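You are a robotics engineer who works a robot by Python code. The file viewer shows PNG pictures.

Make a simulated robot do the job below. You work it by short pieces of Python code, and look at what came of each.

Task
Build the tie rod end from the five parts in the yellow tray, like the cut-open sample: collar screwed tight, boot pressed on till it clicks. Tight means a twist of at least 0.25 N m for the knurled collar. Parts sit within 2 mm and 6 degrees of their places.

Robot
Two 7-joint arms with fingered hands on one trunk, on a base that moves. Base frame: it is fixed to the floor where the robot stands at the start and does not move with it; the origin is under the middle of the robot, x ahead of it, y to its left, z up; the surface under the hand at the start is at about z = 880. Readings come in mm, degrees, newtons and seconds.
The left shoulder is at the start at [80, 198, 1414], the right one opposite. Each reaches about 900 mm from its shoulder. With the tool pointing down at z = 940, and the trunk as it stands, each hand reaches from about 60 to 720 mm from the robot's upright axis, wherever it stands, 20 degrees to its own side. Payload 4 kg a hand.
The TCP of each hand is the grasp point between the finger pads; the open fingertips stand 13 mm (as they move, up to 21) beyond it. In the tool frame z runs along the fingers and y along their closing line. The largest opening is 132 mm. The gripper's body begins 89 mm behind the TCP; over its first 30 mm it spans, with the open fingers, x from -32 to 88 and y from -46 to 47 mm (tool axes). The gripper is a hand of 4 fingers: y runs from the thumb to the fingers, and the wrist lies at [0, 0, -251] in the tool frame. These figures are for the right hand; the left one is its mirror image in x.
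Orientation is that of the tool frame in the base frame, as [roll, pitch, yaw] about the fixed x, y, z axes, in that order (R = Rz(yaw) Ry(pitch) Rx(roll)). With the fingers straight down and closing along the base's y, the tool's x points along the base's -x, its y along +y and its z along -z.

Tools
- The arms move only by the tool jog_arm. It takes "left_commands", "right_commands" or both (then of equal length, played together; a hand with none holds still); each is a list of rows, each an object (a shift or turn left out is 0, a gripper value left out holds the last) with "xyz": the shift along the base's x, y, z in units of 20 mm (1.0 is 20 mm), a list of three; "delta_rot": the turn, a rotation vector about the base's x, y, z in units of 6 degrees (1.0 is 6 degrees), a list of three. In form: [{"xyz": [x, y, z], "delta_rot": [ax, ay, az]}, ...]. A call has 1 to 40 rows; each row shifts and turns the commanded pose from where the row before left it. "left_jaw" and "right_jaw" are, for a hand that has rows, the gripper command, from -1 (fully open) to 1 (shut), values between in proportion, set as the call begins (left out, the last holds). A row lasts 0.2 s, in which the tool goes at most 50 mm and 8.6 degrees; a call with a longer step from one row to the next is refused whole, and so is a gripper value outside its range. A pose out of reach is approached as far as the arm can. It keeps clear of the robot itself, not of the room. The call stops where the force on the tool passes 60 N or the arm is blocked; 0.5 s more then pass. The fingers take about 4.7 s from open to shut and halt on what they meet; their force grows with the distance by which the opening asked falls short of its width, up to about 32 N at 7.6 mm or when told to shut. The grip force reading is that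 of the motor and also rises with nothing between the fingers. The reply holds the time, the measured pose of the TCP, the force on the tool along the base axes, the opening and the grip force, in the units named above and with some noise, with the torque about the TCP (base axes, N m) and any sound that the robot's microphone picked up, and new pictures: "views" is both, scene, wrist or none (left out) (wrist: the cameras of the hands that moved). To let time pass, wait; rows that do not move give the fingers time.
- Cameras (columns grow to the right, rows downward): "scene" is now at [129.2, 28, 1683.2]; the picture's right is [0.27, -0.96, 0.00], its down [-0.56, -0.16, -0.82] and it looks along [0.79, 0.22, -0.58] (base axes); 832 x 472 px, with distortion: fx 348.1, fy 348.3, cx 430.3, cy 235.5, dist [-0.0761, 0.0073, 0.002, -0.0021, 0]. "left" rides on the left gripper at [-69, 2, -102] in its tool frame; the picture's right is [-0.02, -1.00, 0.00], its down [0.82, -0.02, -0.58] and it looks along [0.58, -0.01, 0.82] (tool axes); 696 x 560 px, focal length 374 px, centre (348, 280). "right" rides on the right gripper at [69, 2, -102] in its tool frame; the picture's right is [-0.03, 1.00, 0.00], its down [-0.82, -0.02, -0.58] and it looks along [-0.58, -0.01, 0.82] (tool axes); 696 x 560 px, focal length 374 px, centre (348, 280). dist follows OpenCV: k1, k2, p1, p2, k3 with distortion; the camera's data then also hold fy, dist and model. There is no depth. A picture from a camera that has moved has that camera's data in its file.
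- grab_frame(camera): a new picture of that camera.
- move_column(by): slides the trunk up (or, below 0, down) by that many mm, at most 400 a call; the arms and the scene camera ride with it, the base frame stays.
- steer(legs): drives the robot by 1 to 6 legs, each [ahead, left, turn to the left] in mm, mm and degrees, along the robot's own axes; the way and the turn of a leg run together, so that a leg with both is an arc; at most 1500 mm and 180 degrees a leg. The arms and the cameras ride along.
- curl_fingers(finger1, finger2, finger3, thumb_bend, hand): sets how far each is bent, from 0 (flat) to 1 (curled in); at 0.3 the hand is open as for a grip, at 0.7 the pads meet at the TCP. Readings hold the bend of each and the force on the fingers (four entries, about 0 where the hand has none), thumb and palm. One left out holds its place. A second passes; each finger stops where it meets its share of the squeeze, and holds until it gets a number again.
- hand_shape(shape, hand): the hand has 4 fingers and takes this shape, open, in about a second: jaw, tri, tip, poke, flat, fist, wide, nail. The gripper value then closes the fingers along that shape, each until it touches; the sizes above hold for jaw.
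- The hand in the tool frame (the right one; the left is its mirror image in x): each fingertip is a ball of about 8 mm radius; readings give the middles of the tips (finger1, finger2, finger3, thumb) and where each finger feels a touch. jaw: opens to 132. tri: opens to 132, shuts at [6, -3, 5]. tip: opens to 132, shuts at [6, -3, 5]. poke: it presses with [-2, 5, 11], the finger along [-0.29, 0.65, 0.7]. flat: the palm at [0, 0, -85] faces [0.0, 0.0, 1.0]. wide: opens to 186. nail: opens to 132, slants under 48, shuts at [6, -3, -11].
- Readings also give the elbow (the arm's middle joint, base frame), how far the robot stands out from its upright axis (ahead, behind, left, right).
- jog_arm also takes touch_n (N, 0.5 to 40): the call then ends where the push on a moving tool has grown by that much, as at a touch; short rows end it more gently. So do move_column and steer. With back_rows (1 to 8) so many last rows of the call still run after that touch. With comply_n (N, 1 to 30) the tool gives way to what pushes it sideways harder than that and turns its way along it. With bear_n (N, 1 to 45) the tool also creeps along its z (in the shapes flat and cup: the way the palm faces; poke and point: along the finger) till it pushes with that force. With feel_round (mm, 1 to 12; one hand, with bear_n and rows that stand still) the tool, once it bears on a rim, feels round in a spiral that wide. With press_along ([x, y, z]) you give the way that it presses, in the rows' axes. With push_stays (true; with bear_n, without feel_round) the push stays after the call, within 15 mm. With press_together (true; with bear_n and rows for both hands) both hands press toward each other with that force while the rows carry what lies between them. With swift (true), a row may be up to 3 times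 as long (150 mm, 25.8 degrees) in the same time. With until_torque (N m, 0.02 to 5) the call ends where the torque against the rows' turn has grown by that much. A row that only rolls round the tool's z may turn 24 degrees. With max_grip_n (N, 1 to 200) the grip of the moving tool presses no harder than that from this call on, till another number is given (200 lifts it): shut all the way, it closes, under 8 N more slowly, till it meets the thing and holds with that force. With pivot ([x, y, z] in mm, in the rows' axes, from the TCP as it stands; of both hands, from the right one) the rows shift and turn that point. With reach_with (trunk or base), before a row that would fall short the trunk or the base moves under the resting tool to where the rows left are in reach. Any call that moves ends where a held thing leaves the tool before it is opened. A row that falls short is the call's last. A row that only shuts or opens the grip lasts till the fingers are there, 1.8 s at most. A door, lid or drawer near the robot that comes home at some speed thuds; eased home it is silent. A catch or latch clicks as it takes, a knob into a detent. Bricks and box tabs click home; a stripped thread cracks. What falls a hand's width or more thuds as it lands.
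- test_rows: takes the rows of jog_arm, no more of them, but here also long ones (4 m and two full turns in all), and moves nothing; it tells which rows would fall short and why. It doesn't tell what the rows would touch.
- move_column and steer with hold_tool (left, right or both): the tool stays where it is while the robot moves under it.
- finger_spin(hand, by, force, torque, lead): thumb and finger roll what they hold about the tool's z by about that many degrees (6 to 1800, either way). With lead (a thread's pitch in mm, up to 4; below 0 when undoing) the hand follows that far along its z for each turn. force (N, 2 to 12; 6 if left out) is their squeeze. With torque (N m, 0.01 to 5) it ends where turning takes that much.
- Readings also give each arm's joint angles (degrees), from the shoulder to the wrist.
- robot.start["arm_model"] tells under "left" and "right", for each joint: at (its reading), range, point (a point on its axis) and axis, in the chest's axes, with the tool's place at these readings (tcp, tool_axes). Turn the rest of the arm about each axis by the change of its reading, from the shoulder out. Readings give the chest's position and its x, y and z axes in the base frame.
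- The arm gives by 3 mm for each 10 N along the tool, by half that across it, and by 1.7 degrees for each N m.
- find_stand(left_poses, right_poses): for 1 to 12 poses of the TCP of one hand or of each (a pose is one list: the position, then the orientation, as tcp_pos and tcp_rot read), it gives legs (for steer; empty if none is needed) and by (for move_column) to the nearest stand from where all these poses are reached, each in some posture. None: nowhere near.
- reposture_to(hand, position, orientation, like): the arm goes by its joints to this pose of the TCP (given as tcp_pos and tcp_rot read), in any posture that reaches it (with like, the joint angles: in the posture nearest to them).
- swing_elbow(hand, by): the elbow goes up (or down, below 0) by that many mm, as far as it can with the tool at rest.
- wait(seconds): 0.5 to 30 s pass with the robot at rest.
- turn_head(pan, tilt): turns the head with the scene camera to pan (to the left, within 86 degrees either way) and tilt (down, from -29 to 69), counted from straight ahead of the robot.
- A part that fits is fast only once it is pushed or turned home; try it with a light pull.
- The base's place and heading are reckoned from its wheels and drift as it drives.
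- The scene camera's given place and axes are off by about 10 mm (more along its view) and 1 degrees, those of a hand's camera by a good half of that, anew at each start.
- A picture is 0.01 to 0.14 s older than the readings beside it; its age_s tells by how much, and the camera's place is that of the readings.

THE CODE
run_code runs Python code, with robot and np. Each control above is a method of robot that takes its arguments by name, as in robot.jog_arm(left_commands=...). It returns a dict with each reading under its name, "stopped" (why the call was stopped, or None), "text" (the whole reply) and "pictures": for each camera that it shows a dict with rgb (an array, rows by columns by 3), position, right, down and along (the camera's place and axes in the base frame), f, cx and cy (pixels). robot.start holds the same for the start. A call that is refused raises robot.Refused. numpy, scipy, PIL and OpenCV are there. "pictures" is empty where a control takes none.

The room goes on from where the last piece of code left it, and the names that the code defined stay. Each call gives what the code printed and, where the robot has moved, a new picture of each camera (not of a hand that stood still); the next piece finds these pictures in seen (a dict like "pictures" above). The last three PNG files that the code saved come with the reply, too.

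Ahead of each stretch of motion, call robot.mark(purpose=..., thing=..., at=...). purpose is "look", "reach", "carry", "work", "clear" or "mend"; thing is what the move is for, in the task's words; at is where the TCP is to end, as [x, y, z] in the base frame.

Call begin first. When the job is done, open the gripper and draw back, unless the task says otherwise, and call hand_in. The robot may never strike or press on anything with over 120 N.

Request:
begin()

```text
The code runs in /workdir/runs/start0.
clock: 0.0
left_tcp_pos: [387.4, 247.9, 987.5]
left_tcp_rot: [179.9, 0.0, 179.9]
left_ft_force: [0.1, -0.1, 0.6]
left_wrist_torque: [-0.03, 0.01, 0.0]
left_grip_width: 131.8
left_gripper_force: 0.1
left_shape: jaw
left_bend: [0.3, 0.3, 0.3, 0.3]
left_finger forces: [0.1, 0.0, 0.1, 0.0, 0.0, 0.0]
left_fingertips: [[-18.2, 74.0, 4.8], [18.3, 73.7, 4.3], [18.0, -74.4, 5.1], [-17.4, -74.5, 5.1]]
left_joint angles: [9.3, -38.2, 68.9, 81.7, 59.5, -147.2, 140.2]
left_elbow: [93.2, 202.4, 1153.5]
right_tcp_pos: [458.1, -22.1, 987.5]
right_tcp_rot: [179.9, 0.1, -180.0]
right_ft_force: [0.1, 0.4, 0.6]
right_wrist_torque: [0.0, 0.05, -0.03]
right_grip_width: 131.8
right_gripper_force: 0.0
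right_shape: jaw
right_bend: [0.3, 0.3, 0.3, 0.3]
right_finger forces: [0.0, 0.0, 0.0, 0.0, 0.0, 0.0]
right_fingertips: [[17.7, 74.0, 4.9], [-17.8, 73.6, 4.8], [-18.2, -73.9, 4.8], [17.3, -74.2, 4.4]]
right_joint angles: [-24.8, -1.3, 38.5, 79.5, 110.7, 158.7, 45.5]
right_elbow: [193.8, -145.1, 1132.0]
trunk travel left (down, up): [-823.0, 17.0]
robot x, y, heading: [1.5, -1.7, -0.1]
stands out: [520.0, 275.0, 332.0, 287.0]
chest position: [1.9, 0.5, 1413.5]
chest axes: [[1.0, 0.0, -0.0016], [0.0, 1.0, -0.0005], [0.0016, 0.0005, 1.0]]
head pan, tilt: [15.7, 35.3]
at 0 s; pictures: scene, right, left
```

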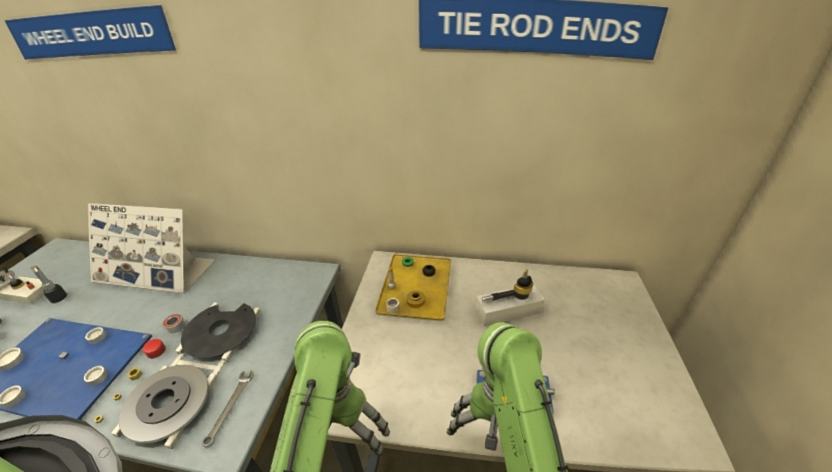

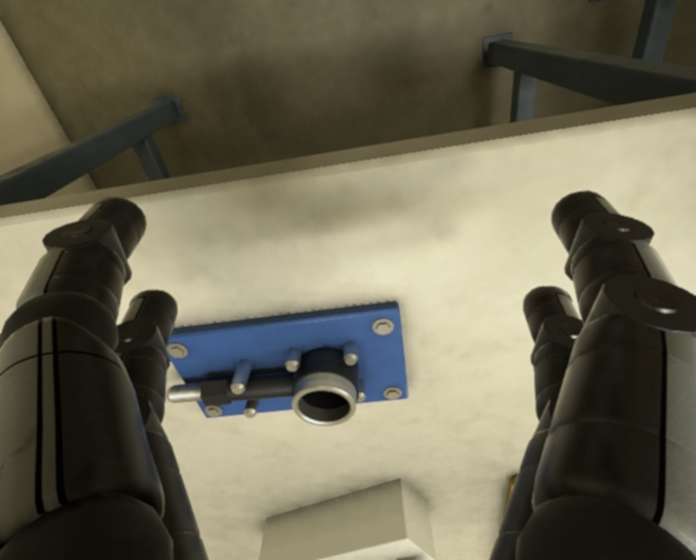

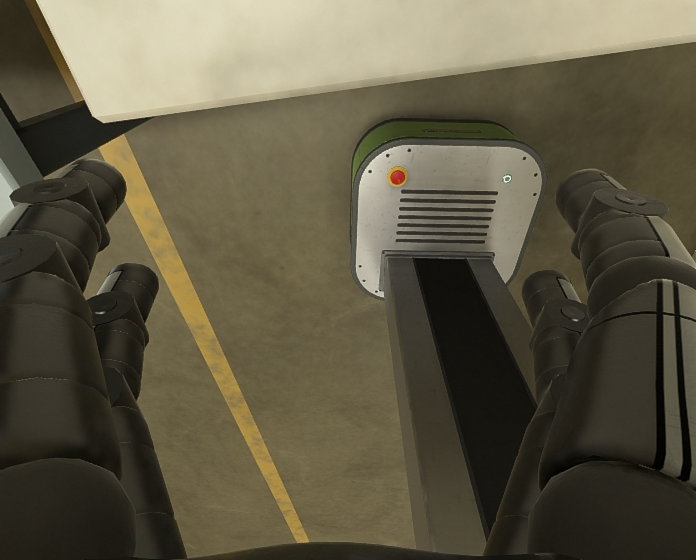

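```python
import cv2, os
from PIL import Image
print(robot.start.keys())
for k,v in robot.start['pictures'].items():
    print(k,{a:(b if a!='rgb' else b.shape) for a,b in v.items()})
print(robot.start['arm_model'])
def crop(p,box,s=6,name='c.png'):
    im=Image.fromarray(p['rgb'] if isinstance(p,dict) else p).crop(box)
    im=im.resize((im.width*s,im.height*s),Image.BICUBIC); im.save(name)
S0=robot.start['pictures']['scene']
crop(S0,(360,240,570,340),6,'a.png')
crop(robot.start['pictures']['right'],(150,280,450,460),4,'b.png')
print([m for m in dir(robot) if not m.startswith('_')])
```

```text
dict_keys(['stopped', 'text', 'clock', 'left_tcp_pos', 'left_tcp_rot', 'left_ft_force', 'left_wrist_torque', 'left_grip_width', 'left_gripper_force', 'left_shape', 'left_bend', 'left_finger forces', 'left_fingertips', 'left_joint angles', 'left_elbow', 'right_tcp_pos', 'right_tcp_rot', 'right_ft_force', 'right_wrist_torque', 'right_grip_width', 'right_gripper_force', 'right_shape', 'right_bend', 'right_finger forces', 'right_fingertips', 'right_joint angles', 'right_elbow', 'trunk travel left (down, up)', 'robot x, y, heading', 'stands out', 'chest position', 'chest axes', 'head pan, tilt', 'pictures', 'arm_model'])
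scene {'position': array([ 129.2,   28. , 1683.2]), 'right': array([ 2.704e-01, -9.627e-01,  1.000e-04]), 'down': array([-0.557 , -0.1565, -0.8156]), 'along': array([ 0.7852,  0.2205, -0.5786]), 'f': 348.1, 'cx': 430.3, 'cy': 235.5, 'fy': 348.3, 'dist': array([-0.0761,  0.0073,  0.002 , -0.0021,  0.    ]), 'model': 'radial', 'age_s': 0.099, 'rgb': (472, 832, 3)}
right {'position': array([ 389.4,  -21.1, 1087.6]), 'right': array([ 0.0258,  0.9997, -0.0012]), 'down': array([ 0.816 , -0.0204,  0.5776]), 'along': array([ 0.5775, -0.0159, -0.8163]), 'f': 373.9, 'cx': 348.0, 'cy': 280.0, 'age_s': 0.086, 'rgb': (560, 696, 3)}
left {'position': array([ 455.9,  250.2, 1088.6]), 'right': array([ 0.0244, -0.9997, -0.0011]), 'down': array([-0.8165, -0.0206,  0.5769]), 'along': array([-0.5769, -0.0132, -0.8167]), 'f': 373.9, 'cx': 348.0, 'cy': 280.0, 'age_s': 0.103, 'rgb': (560, 696, 3)}
{'left': {'at': [9.33, -38.16, 68.86, 81.73, 59.49, -147.21, 140.16], 'range': [[-107.0, 107.0], [-66.0, 124.0], [-26.0, 95.0], [2.0, 147.0], [-164.0, 164.0], [-164.0, 164.0], [-172.0, 172.0]], 'point': [[77.6, 196.7, 100.4], [77.8, 196.8, 0.4], [-24.4, 180.0, -131.9], [91.0, 199.0, -257.7], [193.6, 215.9, -253.6], [382.7, 246.9, -174.1], [382.9, 247.0, -244.1]], 'axis': [[-0.0016, -0.0005, 1.0], [0.1621, -0.9868, -0.0003], [0.1621, -0.9868, -0.0003], [0.1621, -0.9868, -0.0003], [-0.9115, -0.1497, -0.3831], [-0.6666, -0.5552, 0.4974], [-0.003, -0.0015, 1.0]], 'slides': [False, False, False, False, False, False, False], 'tcp': [383.5, 247.3, -425.4], 'tool_axes': [[-1.0, 0.0004, -0.003], [0.0004, 1.0, 0.0015], [0.003, 0.0015, -1.0]]}, 'right': {'at': [-24.79, -1.34, 38.52, 79.51, 110.65, 158.66, 45.45], 'range': [[-107.0, 107.0], [-66.0, 124.0], [-26.0, 95.0], [2.0, 147.0], [-164.0, 164.0], [-164.0, 164.0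], [-172.0, 172.0]], 'point': [[77.6, -198.3, 100.2], [77.8, -198.3, 0.2], [74.5, -199.8, -167.7], [192.9, -145.2, -279.6], [286.7, -101.8, -267.7], [454.9, -24.2, -174.2], [455.0, -24.1, -244.2]], 'axis': [[0.0016, 0.0005, -1.0], [0.4193, -0.9079, 0.0002], [0.4193, -0.9079, 0.0002], [0.4193, -0.9079, 0.0002], [0.8104, 0.3743, 0.4507], [0.6089, 0.6175, -0.498], [0.0025, 0.0011, -1.0]], 'slides': [False, False, False, False, False, False, False], 'tcp': [455.5, -23.9, -425.5], 'tool_axes': [[-1.0, 0.0003, -0.0025], [0.0003, 1.0, 0.0011], [0.0025, 0.0011, -1.0]]}}
['Refused', 'start']
at 0 s; pictures: a.png, b.png
```

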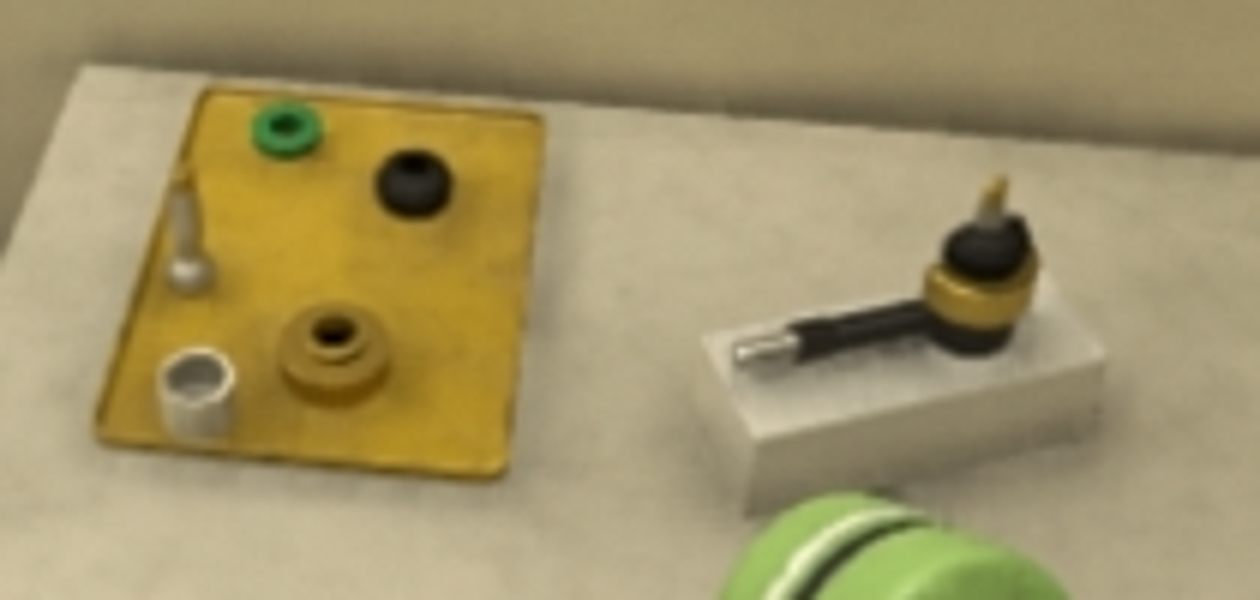

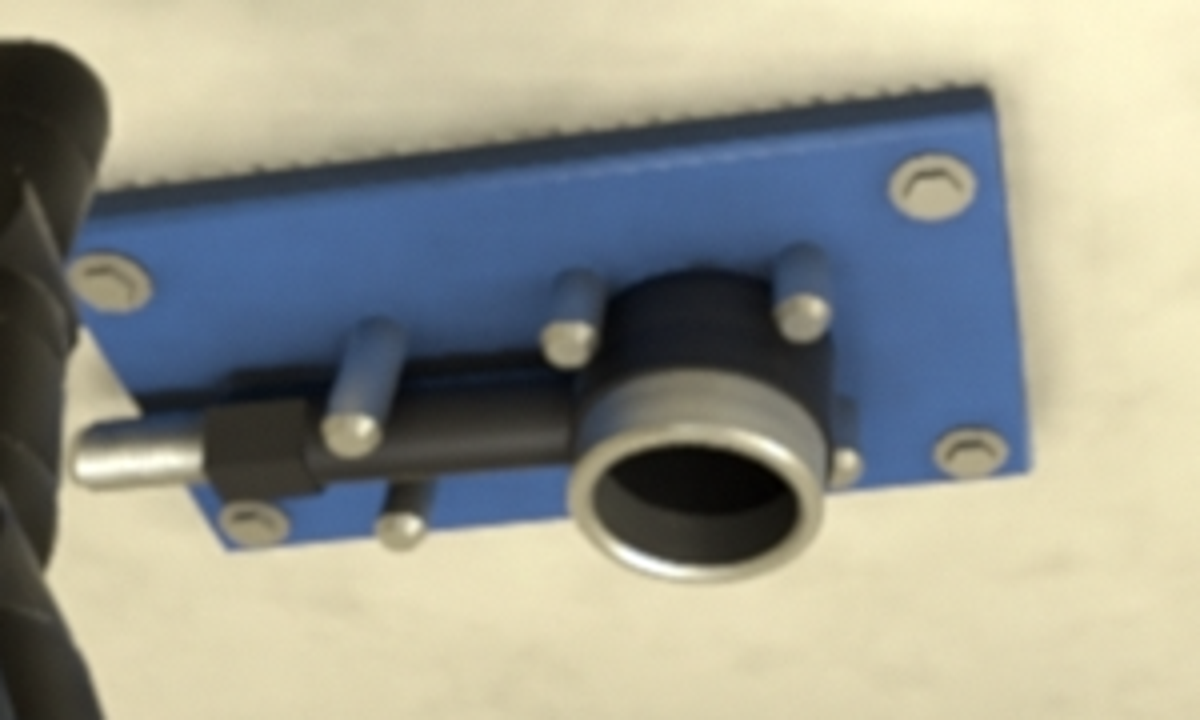

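```python
from scipy.spatial.transform import Rotation as Rot
def ray(p,u,v):
    fx=p['f']; fy=p.get('fy',fx)
    if 'dist' in p:
        K=np.array([[fx,0,p['cx']],[0,fy,p['cy']],[0,0,1]])
        x,y=cv2.undistortPoints(np.array([[[u,v]]],float),K,np.array(p['dist']))[0,0]
    else:
        x=(u-p['cx'])/fx; y=(v-p['cy'])/fy
    d=x*np.array(p['right'])+y*np.array(p['down'])+np.array(p['along'])
    return np.array(p['position'],float),d/np.linalg.norm(d)
def hit(p,u,v,z):
    o,d=ray(p,u,v); return o+d*(z-o[2])/d[2]
def proj(p,P):
    P=np.atleast_2d(P)-p['position']
    x=P@p['right']/(P@p['along']); y=P@p['down']/(P@p['along'])
    if 'dist' in p:
        k1,k2,p1,p2,k3=p['dist']; r2=x*x+y*y; c=1+k1*r2+k2*r2**2+k3*r2**3
        x,y=x*c+2*p1*x*y+p2*(r2+2*x*x), y*c+p1*(r2+2*y*y)+2*p2*x*y
    return np.stack([p['f']*x+p['cx'],p.get('fy',p['f'])*y+p['cy']],-1)
np.set_printoptions(precision=1,suppress=True)
def A(x,y): return 360+x/6-0.5,240+y/6-0.5
for n,(x,y,z) in dict(green=(287,125,890),boot=(414,183,895),ball=(190,272,893),tip=(183,170,888),cup=(197,375,905),collar=(335,330,905),
   t1=(97,440,885),t2=(507,475,885),t3=(545,117,885),t4=(203,90,885),blockb=(748,515,880),blockb2=(1095,435,880),blockt=(755,437,915),sample=(970,335,915),far=(85,66,880)).items():
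    print(n,hit(S0,*A(x,y),z))
R0=robot.start['pictures']['right']
def B(x,y): return 150+x/4-0.5,280+y/4-0.5
for z in (915,920,925,930):
    print(z,hit(R0,*B(570,500),z),hit(R0,*B(824,500),z),hit(R0,*B(697,424),z),hit(R0,*B(697,582),z))
for q in [(990,87),(995,108),(1030,470),(228,550)]:
    print(hit(R0,*B(*q),880),hit(R0,*B(*q),888))
r=robot.grab_frame(camera='scene'); print(r.keys(), r['text'])
```

```text
green [1035.6  367.9  890. ]
boot [1000.2  279.   895. ]
ball [898.4 377.  893. ]
tip [982.5 413.8 888. ]
cup [816.8 341.3 905. ]
collar [866.4 283.5 905. ]
t1 [778.6 382.  885. ]
t2 [812.4 177.4 885. ]
t3 [1090.6  222.6  885. ]
t4 [1059.3  430.5  885. ]
blockb [823.3  58.3 880. ]
blockb2 [ 921.6 -106.6  880. ]
blockt [842.2  61.  915. ]
sample [940.6 -36.1 915. ]
far [1067.8  512.9  880. ]
915 [623.3 -68.8 915. ] [624.4 -21.8 915. ] [602.4 -44.  915. ] [649.4 -46.9 915. ]
920 [616.5 -67.4 920. ] [617.6 -21.8 920. ] [596.2 -43.3 920. ] [641.9 -46.2 920. ]
925 [609.8 -66.  925. ] [610.8 -21.8 925. ] [590.  -42.6 925. ] [634.4 -45.4 925. ]
930 [603.  -64.7 930. ] [604.  -21.8 930. ] [583.9 -42.  930. ] [626.8 -44.7 930. ]
[555.6   9.1 880. ] [549.2   7.9 888. ]
[560.4  10.2 880. ] [553.8   9.  888. ]
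[662.7  23.1 880. ] [652.2  21.4 888. ]
[ 687.2 -159.1  880. ] [ 675.7 -153.8  888. ]
dict_keys(['stopped', 'text', 'taken', 'pictures']) taken
at 0 s; pictures: none, as the robot has not moved
```

```python
L0=robot.start['pictures']['left']
print('edge',hit(R0,0,217,880),hit(R0,696,107,880),hit(L0,103,121,880),hit(L0,696,42,880),hit(L0,32,0,880))
print('base',[hit(L0,*q,250) for q in [(355,180),(450,135),(545,180),(380,295)]])
print('col',[hit(L0,*q,250) for q in [(384,255),(493,255)]])
print('legs',hit(R0,168,108,0),hit(R0,497,50,0))
def avg(cam,n=8):
    ps=[robot.grab_frame(camera=cam)['pictures'][cam] for i in range(n)]
    p=dict(ps[-1]); p['rgb']=np.clip(np.mean([q['rgb'].astype(float) for q in ps],0)+.5,0,255).astype(np.uint8)
    for k in ('position','right','down','along'): p[k]=np.mean([q[k] for q in ps],0)
    return p
S1=avg('scene',16)
crop(S1,(470,258,555,330),12,'a.png')
crop(S1,(370,248,456,325),12,'b.png')
R1=avg('right',8)
print(robot.find_stand(left_poses=[[1035,368,895,180,0,180],[817,341,895,180,0,180],[610,-44,940,180,0,180]],right_poses=[[610,-44,940,180,0,180]])['text'])
```

```text
edge [ 484.  -235.6  880. ] [432.3 155.7 880. ] [407.6 378.1 880. ] [449.8  86.4 880. ] [458.2 391.8 880. ]
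base [array([146.7, 227.4, 250. ]), array([251.6,  26.2, 250. ]), array([ 157.5, -211.1,  250. ]), array([-186.1,  145. ,  250. ])]
col [array([-53.9, 144.2, 250. ]), array([ -46.7, -141.3,  250. ])]
legs [ 580.2 -511.7    0. ] [469.  345.5   0. ]
legs: [[450.0, 0.0, 0.0]]
by: 0.0
at 0 s; pictures: scene, a.png, b.png
```

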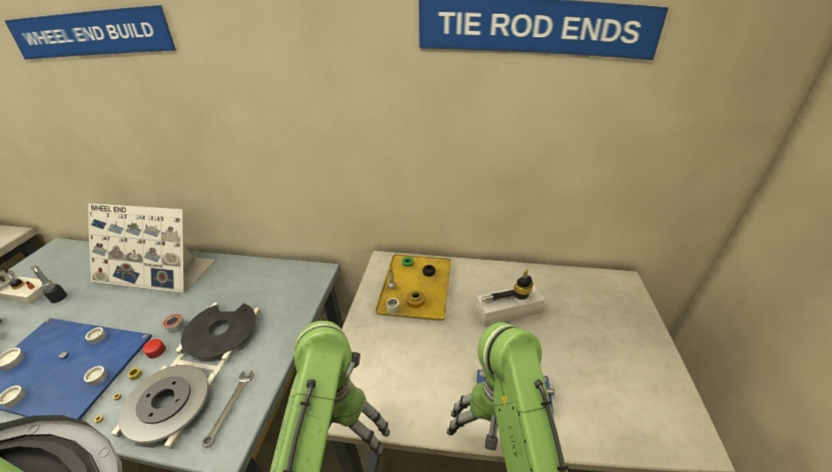

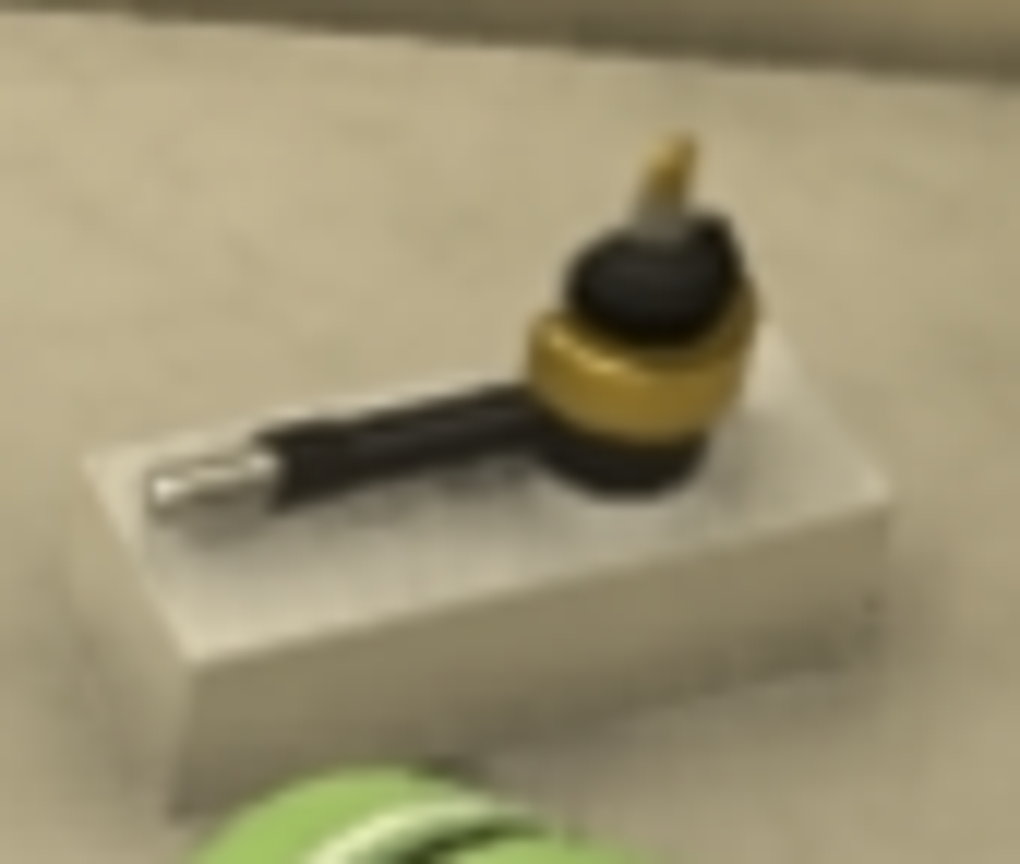

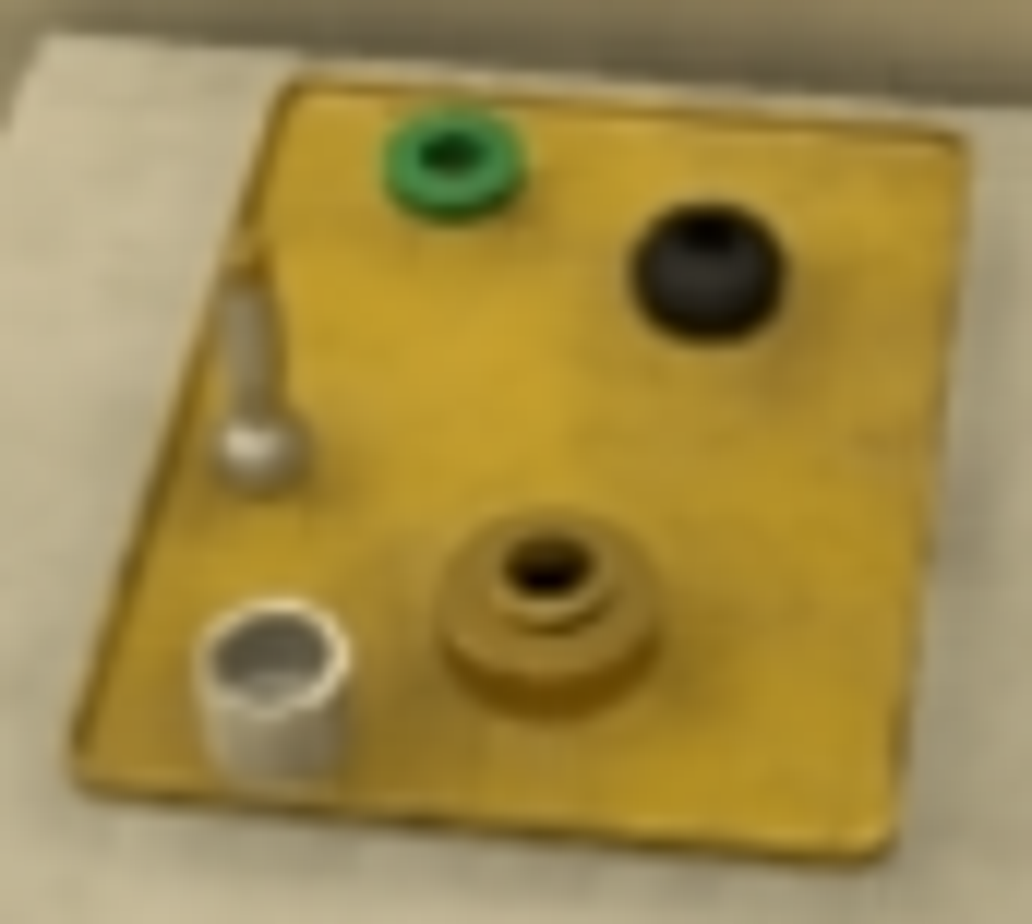

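```python
from scipy.optimize import least_squares
AM=robot.start['arm_model']
def fk(h,q,pts=False):
    m=AM[h]; R=np.eye(3); t=np.zeros(3); P=[]
    for i in range(7):
        a=np.array(m['axis'][i]); a/=np.linalg.norm(a); p=np.array(m['point'][i])
        P.append(R@p+t)
        Ri=Rot.from_rotvec(a*np.radians(q[i]-m['at'][i])).as_matrix()
        t=t+R@(p-Ri@p); R=R@Ri
    if pts: return np.array(P)
    return R@np.array(m['tcp'])+t, R@np.array(m['tool_axes']).T
def Rz(a): return Rot.from_euler('z',a,degrees=True).as_matrix()
def Rm(rpy): return Rot.from_euler('xyz',rpy,degrees=True).as_matrix()
def down(yaw): return Rm([180,0,yaw])
def ik(h,P,Rt,base,q0,cz=1413.5):
    Rb=Rz(base[2]); P=Rb.T@(np.array(P)-[base[0],base[1],cz]); Rt=Rb.T@Rt
    rg=np.array(AM[h]['range']).copy(); rg[6]=[-720,720]
    def f(q):
        p,R=fk(h,q); return np.r_[p-P,300*Rot.from_matrix(R@Rt.T).as_rotvec(),0.01*(q-q0)]
    s=least_squares(f,np.clip(q0,rg[:,0]+.1,rg[:,1]-.1),bounds=(rg[:,0],rg[:,1])); return s.x,round(np.linalg.norm(s.fun[:6]),1)
print('far edge',hit(S0,373.5,250.5,880),hit(S0,638,271,880))
for base in [(300,30,-20),(350,30,-15),(380,0,0)]:
    print(base)
    q=np.array(AM['left']['at'])
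    for n,P,y in [('look',[1000,44,990],233),('cup',[817,341,895],180),('hous',[610,-44,940],120),('green',[1035,368,890],180)]:
        print(n,*ik('left',P,down(y),base,q))
    q=np.array(AM['right']['at'])
    print('Rlook',*ik('right',[1020,24,990],down(37),base,q))
```

```text
far edge [1067.6  513.5  880. ] [1210.9 -443.2  880. ]
(300, 30, -20)
look [   5.5   37.9   26.7   31.8   40.4 -119.   197.8] 0.0
cup [  42.1   -9.3   44.4   64.3   43.  -123.6  110.9] 0.0
hous [ -33.9  -39.3   59.2   86.8   51.  -135.8  134.9] 0.0
green [ 36.8  65.7 -12.1  18.9  23.7 -82.6  96.9] 25.0
Rlook [-36.2  75.7 -12.1  18.8 155.2  85.4 224.4] 91.7
(350, 30, -15)
look [  -1.6   25.7   38.3   36.2   43.9 -125.   203.4] 0.0
cup [  37.5  -18.1   47.6   71.    44.  -125.3  111.5] 0.0
hous [ -46.3  -41.9   60.3   87.8   50.4 -134.9  141.6] 0.0
green [ 31.7  56.1  -2.9  23.   26.9 -90.9 100.2] 0.0
Rlook [-32.7  75.1 -12.1  18.8 152.6  92.  223.3] 41.2
(380, 0, 0)
look [ -15.8   31.9   32.5   34.    42.2 -122.1  200.9] 0.0
cup [  21.9  -13.9   46.2   67.7   43.6 -124.6  111.7] 0.0
hous [ -57.8  -40.2   59.8   86.9   50.7 -135.4  138.4] 0.0
green [ 16.5  65.3 -12.1  18.9  24.3 -84.1  97.8] 11.0
Rlook [-21.6  55.5   0.2  38.6 141.4 115.8 216. ] 0.0
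at 0 s; pictures: none, as the robot has not moved
```

```python
robot.mark(purpose='reach',thing='parts in the yellow tray',at=[808,174,987])
r=robot.steer(legs=[[361,84,-15]])
print(r['text']); last=r
S2=avg('scene',12)
print({a:b for a,b in S2.items() if a!='rgb'})
```

```text
clock: 3.8
left_tcp_pos: [804.3, 162.3, 987.0]
left_tcp_rot: [-179.9, -0.2, 163.9]
left_ft_force: [0.4, -0.2, -0.4]
left_wrist_torque: [0.02, 0.0, -0.01]
left_grip_width: 131.8
left_gripper_force: 0.1
left_shape: jaw
left_bend: [0.3, 0.3, 0.3, 0.3]
left_finger forces: [0.2, 0.0, 0.0, 0.0, 0.0, 0.1]
left_fingertips: [[-18.2, 74.0, 4.8], [18.3, 73.7, 4.3], [18.0, -74.4, 5.1], [-17.4, -74.5, 5.1]]
left_joint angles: [9.3, -36.1, 66.2, 84.0, 63.0, -151.5, 143.7]
left_elbow: [509.9, 193.1, 1148.1]
right_tcp_pos: [797.1, -118.4, 984.9]
right_tcp_rot: [-180.0, -0.2, 163.9]
right_ft_force: [-0.1, 0.3, 0.2]
right_wrist_torque: [0.0, 0.0, 0.01]
right_grip_width: 131.8
right_gripper_force: 0.1
right_shape: jaw
right_bend: [0.3, 0.3, 0.3, 0.3]
right_finger forces: [0.1, 0.1, 0.0, 0.0, 0.0, 0.0]
right_fingertips: [[17.7, 74.0, 4.9], [-17.8, 73.6, 4.8], [-18.2, -73.9, 4.8], [17.3, -74.2, 4.4]]
right_joint angles: [-24.7, -2.1, 40.9, 77.8, 110.5, 158.8, 45.3]
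right_elbow: [509.5, -160.4, 1132.7]
trunk travel left (down, up): [-819.0, 21.0]
robot x, y, heading: [364.6, 33.5, -16.0]
stands out: [522.0, 275.0, 332.0, 287.0]
chest position: [367.5, 30.8, 1410.5]
chest axes: [[0.9608, -0.2774, -0.0031], [0.2774, 0.9608, -0.0007], [0.0032, -0.0002, 1.0]]
head pan, tilt: [15.7, 35.3]
{'position': array([ 496.6,   21.3, 1679.3]), 'right': array([-0., -1., -0.]), 'down': array([-0.6,  0. , -0.8]), 'along': array([ 0.8, -0. , -0.6]), 'f': 348.1, 'cx': 430.3, 'cy': 235.5, 'fy': 348.3, 'dist': array([-0.1,  0. ,  0. , -0. ,  0. ]), 'model': 'radial', 'age_s': 0.089}
at 4 s; pictures: scene, right, left
```

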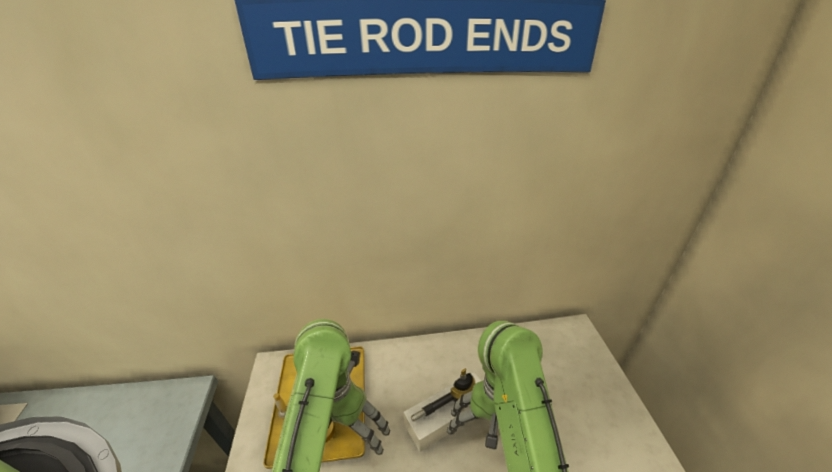

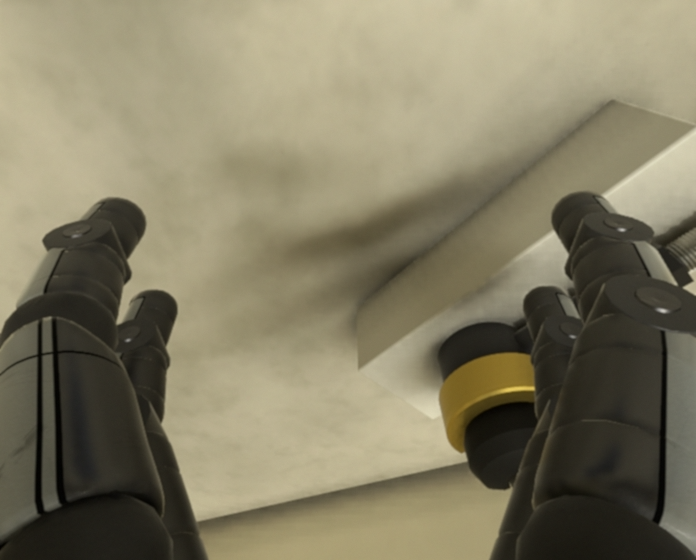

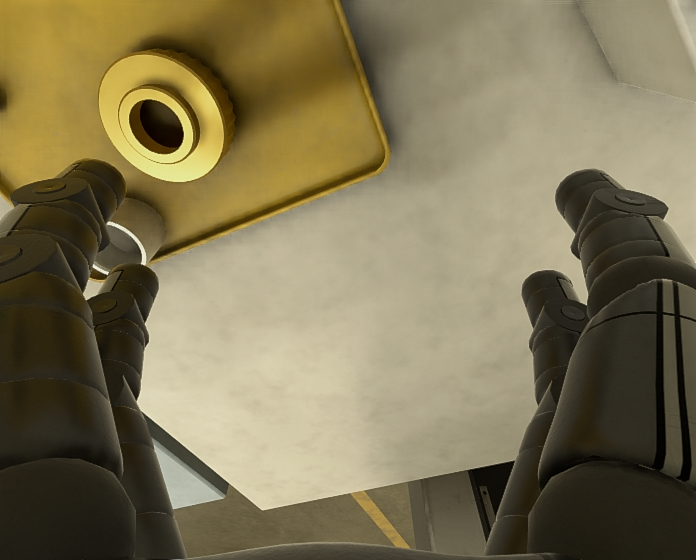

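```python
LOG=[]
def snap(h,n=4,tag=''):
    p=avg(h,n); p['tag']=tag; p['cam']=h
    p['read']={k:v for k,v in last.items() if k not in('pictures','text')}
    LOG.append(p); return p
L2=snap('left',tag='stand'); R2=snap('right',tag='stand')
print('far edge scene',hit(S2,257,352,880),hit(S2,585,314,880))
print('far edge right',hit(R2,200,521,880),hit(R2,465,463,880))
print('block bottom R',hit(R2,613,100,880),hit(R2,357,312,880),'top',hit(R2,358,367,920),hit(R2,433,418,920))
print('block bottom L',hit(L2,617,81,880))
print('tray corner L',hit(L2,388,170,885),'collar',hit(L2,160,118,908),'table corner',hit(L2,263,510,880))
print('sample scene',hit(S2,462,391,950),hit(S2,464.5,369,1010))
crop(S2,(395,355,495,455),10,'a.png')
crop(L2,(60,30,260,300),4,'b.png')
crop(R2,(400,290,580,510),5,'c.png')
```

```text
far edge scene [1074.1  491.6  880. ] [1203.6 -457.1  880. ]
far edge right [1164.6 -426.5  880. ] [1129.4  -96.2  880. ]
block bottom R [807.3  20.7 880. ] [ 901.9 -143.9  880. ] top [ 914.7 -147.9  920. ] [ 984.2 -110.9  920. ]
block bottom L [812.8  21.2 880. ]
tray corner L [799.2 140.3 885. ] collar [857.4 236.4 908. ] table corner [421.1 369.4 880. ]
sample scene [920.7 -53.1 950. ] [ 937.3  -56.3 1010. ]
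at 4 s; pictures: a.png, b.png, c.png
```

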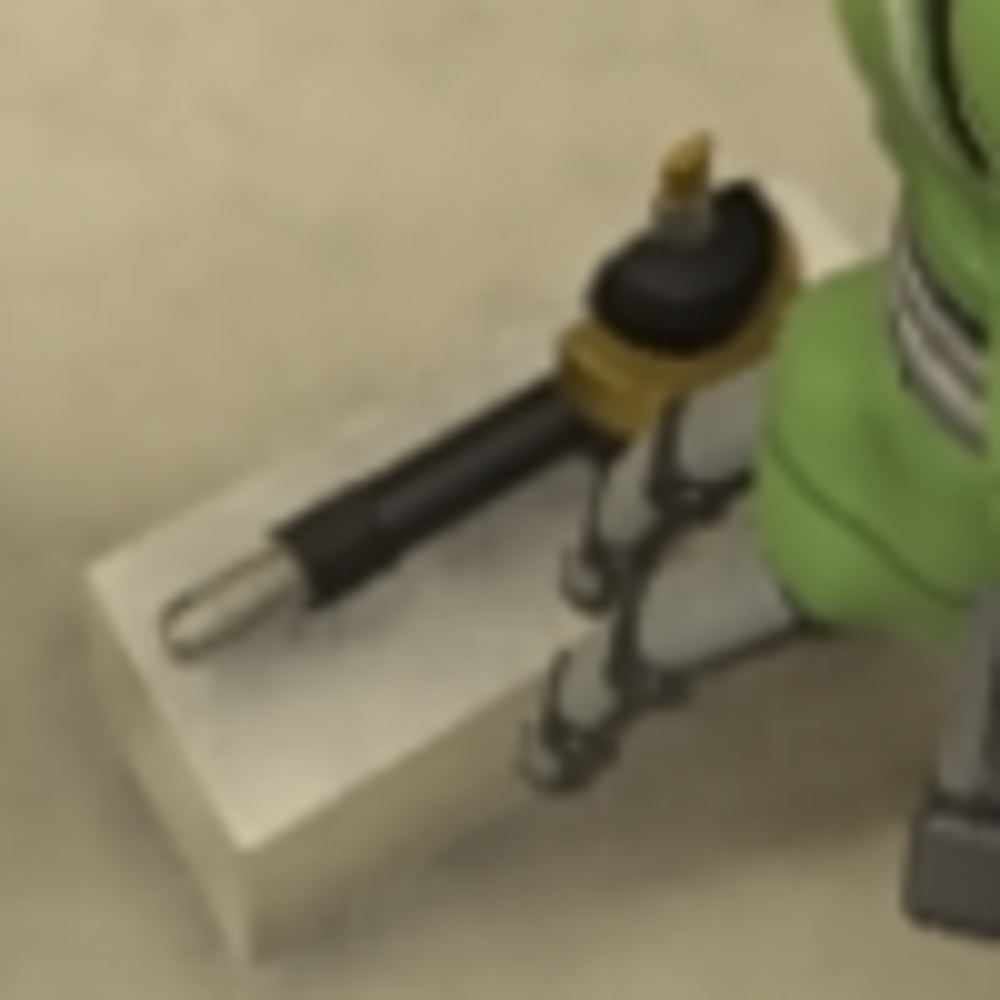

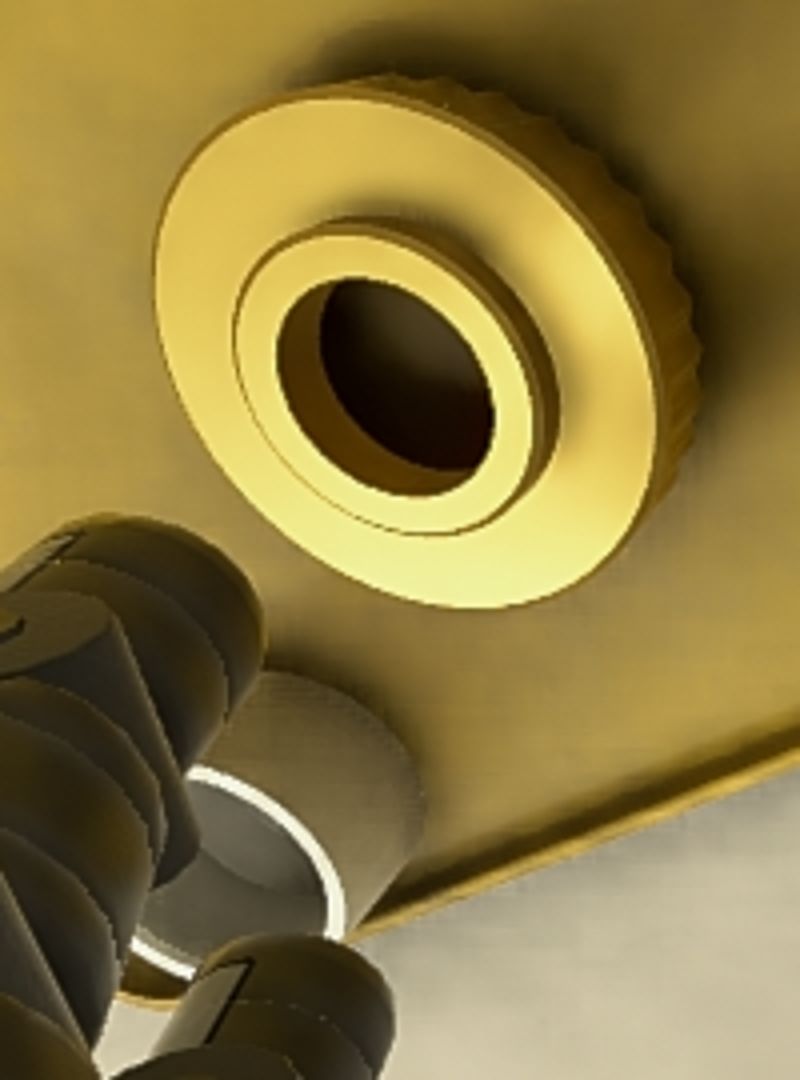

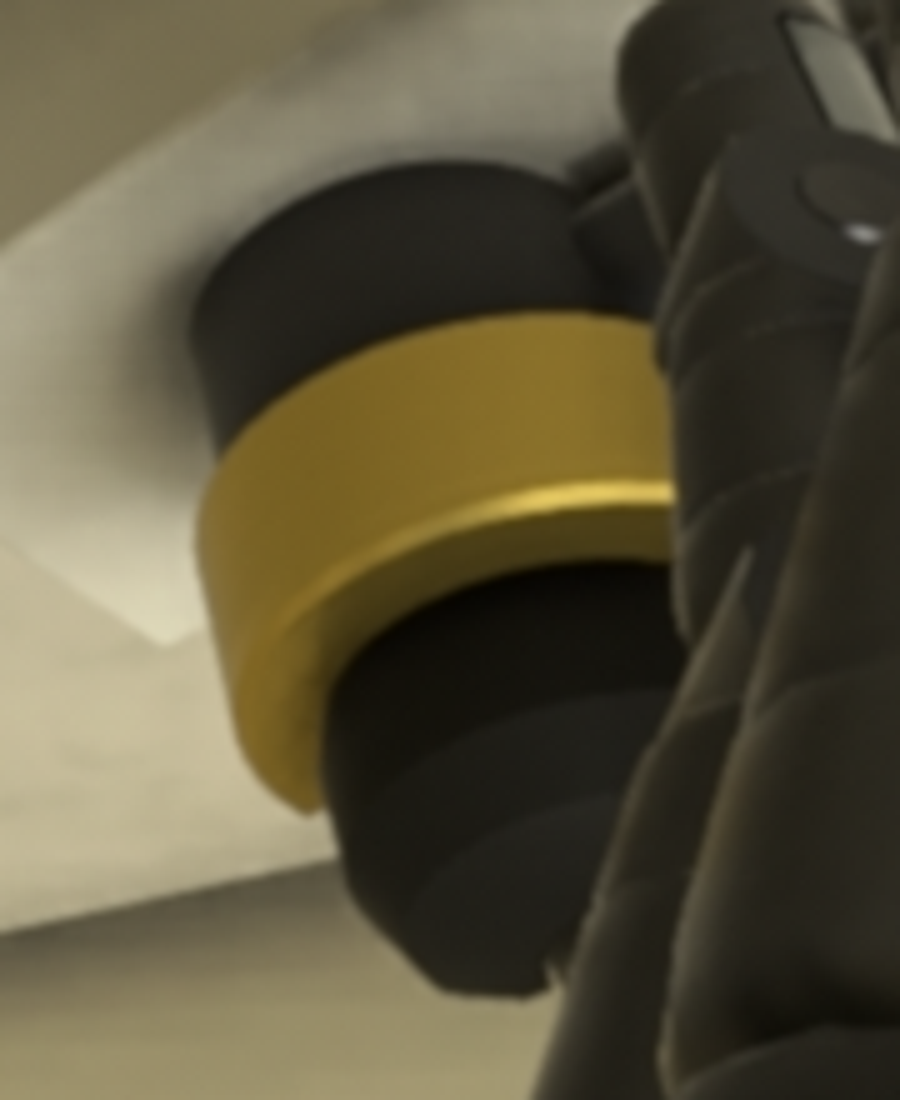

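```python
from scipy.interpolate import CubicSpline, PchipInterpolator
def pose(h,r=None):
    r=r or last
    return np.array(r[h+'_tcp_pos'],float),Rm(r[h+'_tcp_rot'])
def bez(P,t):
    P=[np.array(p,float) for p in P]
    while len(P)>1: P=[a*(1-t)+b*t for a,b in zip(P[:-1],P[1:])]
    return P[0]
def path(h,ctrl,R1=None,dyaw=None,n=None,vmax=32,wmax=7.5,rs=(0,1)):
    # bezier through control points; orientation: dyaw about z (signed, may exceed 180) plus the rest to R1
    p0,R0=pose(h); P=[p0]+list(ctrl)
    if R1 is None: R1=Rz(dyaw or 0)@R0
    dy=dyaw or 0
    rest=Rot.from_matrix(Rz(-dy)@R1@R0.T).as_rotvec()
    def gen(n):
        u=np.linspace(0,1,n+1); s=0.45*u+0.55*(3*u*u-2*u**3)
        ps=np.array([bez(P,t) for t in s]); sr=np.clip((s-rs[0])/(rs[1]-rs[0]),0,1)
        Rs=[Rz(dy*t)@Rot.from_rotvec(rest*t).as_matrix() for t in sr]
        d=np.diff(ps,axis=0); w=np.array([np.degrees(Rot.from_matrix(b@a.T).as_rotvec()) for a,b in zip(Rs[:-1],Rs[1:])])
        return d,w
    if n is None:
        for n in range(1,41):
            d,w=gen(n)
            if np.linalg.norm(d,axis=1).max()<=vmax and np.linalg.norm(w,axis=1).max()<=wmax: break
    d,w=gen(n)
    return [dict(xyz=(a/20).tolist(),delta_rot=(b/6).tolist()) for a,b in zip(d,w)]
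def show(r,h='left'):
    print('stopped:',r['stopped'])
    for l in r['text'].split('\n'):
        if l.startswith(('left_' if h=='right' else 'right_' if h=='left' else '@','trunk','stands','chest','head','robot x')) or 'elbow' in l: continue
        print(' ',l)
def jog(h='left',quiet=False,**k):
    global last
    last=robot.jog_arm(**k)
    if not quiet: show(last,h)
    return last
RR=Rot.from_euler('x',30,degrees=True).as_matrix()@down(270)
rr=path('right',[[740,-220,1000],[615,-195,975]],RR)
n=len(rr)
lr=path('left',[[965,150,1005],[987,8,1003]],down(190),n=n)
print(n, robot.test_rows(left_commands=lr,right_commands=rr)['text'])
```

```text
19 right hand would fall short: row 16, 17, 18, 19 (row 16: the arm would meet the robot's body; short by 11.0 mm and 5.0 degrees; no clear posture reaches the last pose from here; it does with the base -71.0 mm ahead and 71.0 to the left; it does with the tool turned by [0.0, -13.0, -8.0] degrees about the base axes; with reach_with the robot looks for a place from which the rows are in reach)
left fingertips at the last pose, as now bent (base frame): [[989.0, 84.0, 999.0], [954.0, 77.0, 999.0], [980.0, -68.0, 998.0], [1015.0, -62.0, 998.0]]
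right fingertips at the last pose, as now bent (base frame): [[540.0, -208.0, 964.0], [540.0, -177.0, 982.0], [688.0, -177.0, 982.0], [688.0, -208.0, 964.0]]
at 4 s; pictures: scene
```

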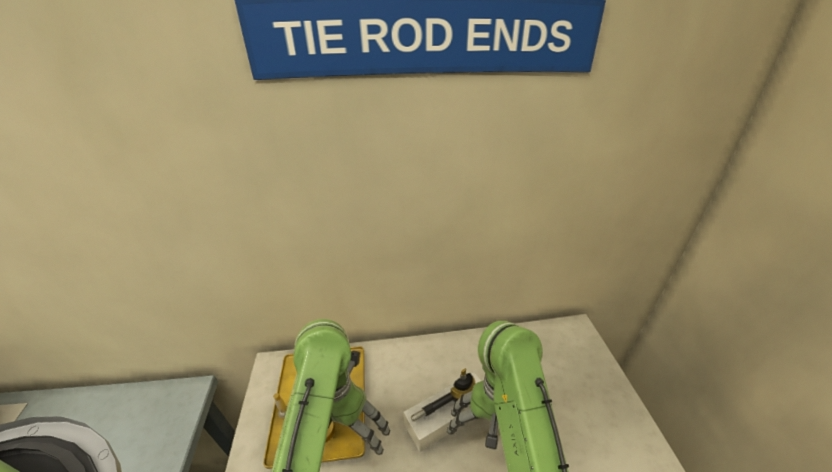

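```python
H=np.array([607,-47,925.])
def rpose(az,d=148,z=975,tilt=30):
    # az: direction from housing to hand
    R=Rz(az-270)@Rot.from_euler('x',tilt,degrees=True).as_matrix()@down(270)
    return [H[0]+d*np.cos(np.radians(az)),H[1]+d*np.sin(np.radians(az)),z],R
for az,tilt in [(280,20),(290,30),(300,30),(310,25)]:
    P,R=rpose(az,tilt=tilt)
    print(az,tilt,robot.test_rows(right_commands=path('right',[[770,-220,1000],P],R))['text'].split('\n')[0])
for yaw,z in [(120,925),(120,1040),(30,930),(0,1040),(-50,930)]:
    print(yaw,z,robot.test_rows(left_commands=path('left',[[607,-47,z]],down(yaw),dyaw=yaw-164,wmax=20))['text'].split('\n')[0])
```

```text
280 20 every row is in reach
290 30 every row is in reach
300 30 every row is in reach
310 25 every row is in reach
120 925 every row is in reach
120 1040 left hand would fall short: row 11, 12 (row 11: the arm would meet the other arm; short by 19.0 mm and 3.0 degrees; no clear posture reaches the last pose from here; it does with the base 100.0 mm ahead and 0.0 to the left; it does with the tool turned by [-13.0, -7.0, 0.0] degrees about the base axes; with reach_with the robot looks for a place from which the rows are in reach)
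30 930 every row is in reach
0 1040 every row is in reach
-50 930 every row is in reach
at 4 s; pictures: scene
```

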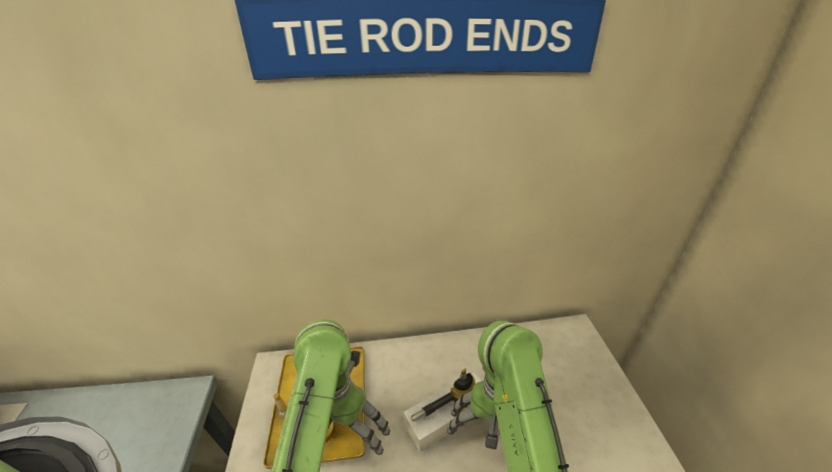

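```python
P,R=rpose(295,d=160)
rr=path('right',[[760,-210,1000],P],R)
lr=path('left',[[965,150,1005],[987,8,1003]],down(190),n=len(rr))
print(robot.test_rows(left_commands=lr,right_commands=rr)['text'].split('\n')[0])
robot.mark(purpose='look',thing='cut-open sample',at=[987,8,1003])
r=jog('both',left_commands=lr,right_commands=rr)
L3=snap('left',tag='sample'); R3=snap('right',8,tag='park')
```

```text
every row is in reach
stopped: None
  clock: 9.4
  left_tcp_pos: [984.1, 7.9, 1001.6]
  left_tcp_rot: [179.8, 0.0, -170.1]
  left_ft_force: [-0.3, 0.6, -0.1]
  left_wrist_torque: [-0.01, -0.02, 0.01]
  left_grip_width: 131.8
  left_gripper_force: 0.1
  left_shape: jaw
  left_bend: [0.3, 0.3, 0.3, 0.3]
  left_finger forces: [0.0, 0.0, 0.1, 0.0, 0.0, 0.0]
  left_fingertips: [[-18.2, 74.0, 4.8], [18.3, 73.7, 4.3], [18.0, -74.4, 5.1], [-17.4, -74.5, 5.1]]
  left_joint angles: [-5.2, 16.9, 52.5, 32.5, 45.3, -127.5, 166.5]
  right_tcp_pos: [673.2, -192.0, 976.4]
  right_tcp_rot: [180.0, 30.2, -65.0]
  right_ft_force: [0.3, 0.7, 0.2]
  right_wrist_torque: [-0.02, 0.02, -0.02]
  right_grip_width: 131.8
  right_gripper_force: 0.1
  right_shape: jaw
  right_bend: [0.3, 0.3, 0.3, 0.3]
  right_finger forces: [0.0, 0.0, 0.0, 0.1, 0.0, 0.0]
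  right_fingertips: [[17.7, 74.0, 4.9], [-17.8, 73.6, 4.8], [-18.2, -73.9, 4.8], [17.3, -74.2, 4.4]]
  right_joint angles: [4.1, -35.0, 84.2, 47.9, 132.0, 161.1, -109.7]
  left joints allow a turn about the tool's z of: [350.0, -10.0]
  right joints allow a turn about the tool's z of: [280.0, -70.0]
at 9 s; pictures: scene, right, left
```

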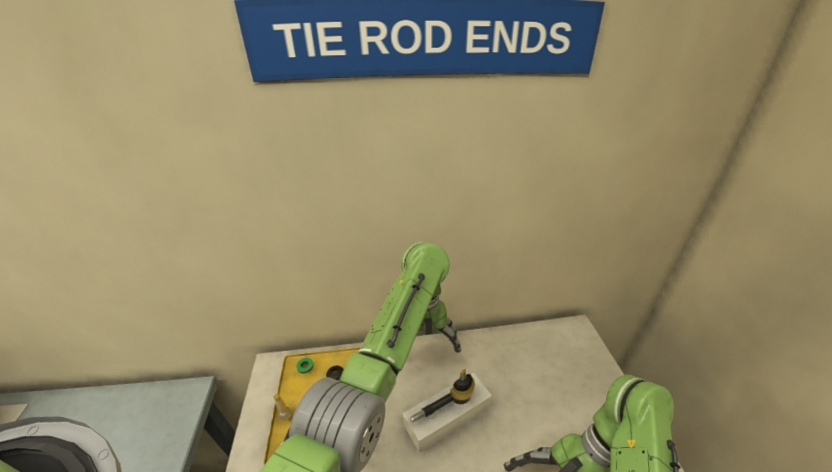

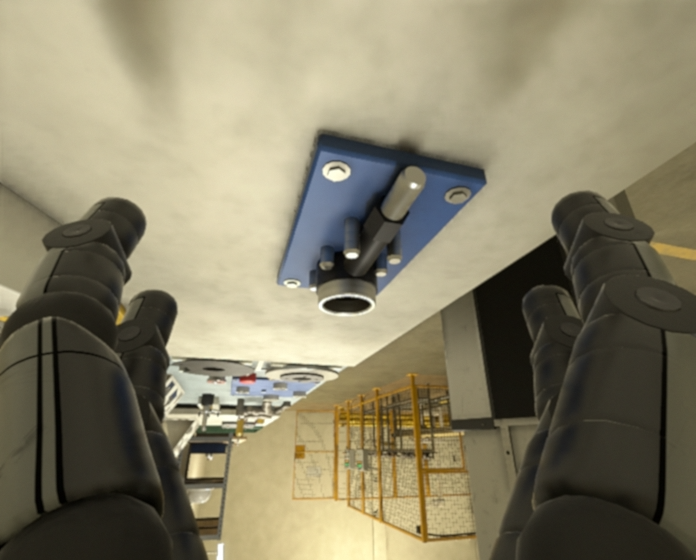

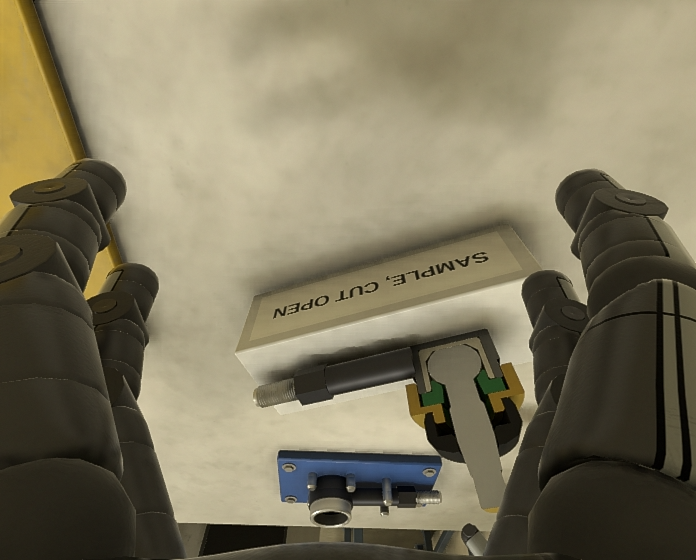

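```python
def tri(obs):
    A=np.zeros((3,3));b=np.zeros(3)
    for p,(u,v) in obs:
        o,d=ray(p,u,v); M=np.eye(3)-np.outer(d,d); A+=M; b+=M@o
    X=np.linalg.solve(A,b)
    return X,[np.round(proj(p,X)[0]-uv,1) for p,uv in obs]
crop(L3,(390,310,550,530),6,'a.png')
crop(L3,(220,210,560,430),4,'b.png')
b1=hit(L3,254,297,880); b2=hit(L3,509,223,880); print(b1,b2)
for z in (915,920,925): print(hit(L3,235,352,z),hit(L3,540,268,z),hit(L3,413,348,z),hit(L3,488,329,z))
e1=hit(L3,413,348,920); e2=hit(L3,488,329,920); c=(e1+e2)/2; ax=(b2-b1)/np.linalg.norm(b2-b1)
s=10
uu,zz=np.meshgrid(np.arange(-40,40,1/s),np.arange(105,-5,-1/s))
Pp=c+uu[...,None]*ax+zz[...,None]*np.array([0,0,1.])
m=proj(L3,Pp.reshape(-1,3)).reshape(*uu.shape,2).astype(np.float32)
im=cv2.remap(L3['rgb'],m[...,0],m[...,1],cv2.INTER_CUBIC)
im=(255*(im/255.)**0.65).astype(np.uint8)
for z in range(0,105,5):
    y=int((105-z)*s); cv2.line(im,(0,y),(25,y),(255,0,0),1); cv2.putText(im,str(z),(28,y+4),0,0.45,(255,0,0),1)
Image.fromarray(im).save('c.png')
```

```text
[866.   58.1 880. ] [ 962.1 -104.6  880. ]
[841.6  63.2 915. ] [ 951.6 -116.6  915. ] [870.9 -61.2 915. ] [ 898.6 -106.   915. ]
[847.2  62.1 920. ] [ 954.2 -113.   920. ] [875.7 -59.  920. ] [ 902.6 -102.7  920. ]
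[852.7  61.  925. ] [ 956.9 -109.3  925. ] [880.4 -56.8 925. ] [906.6 -99.3 925. ]
at 9 s; pictures: a.png, b.png, c.png
```

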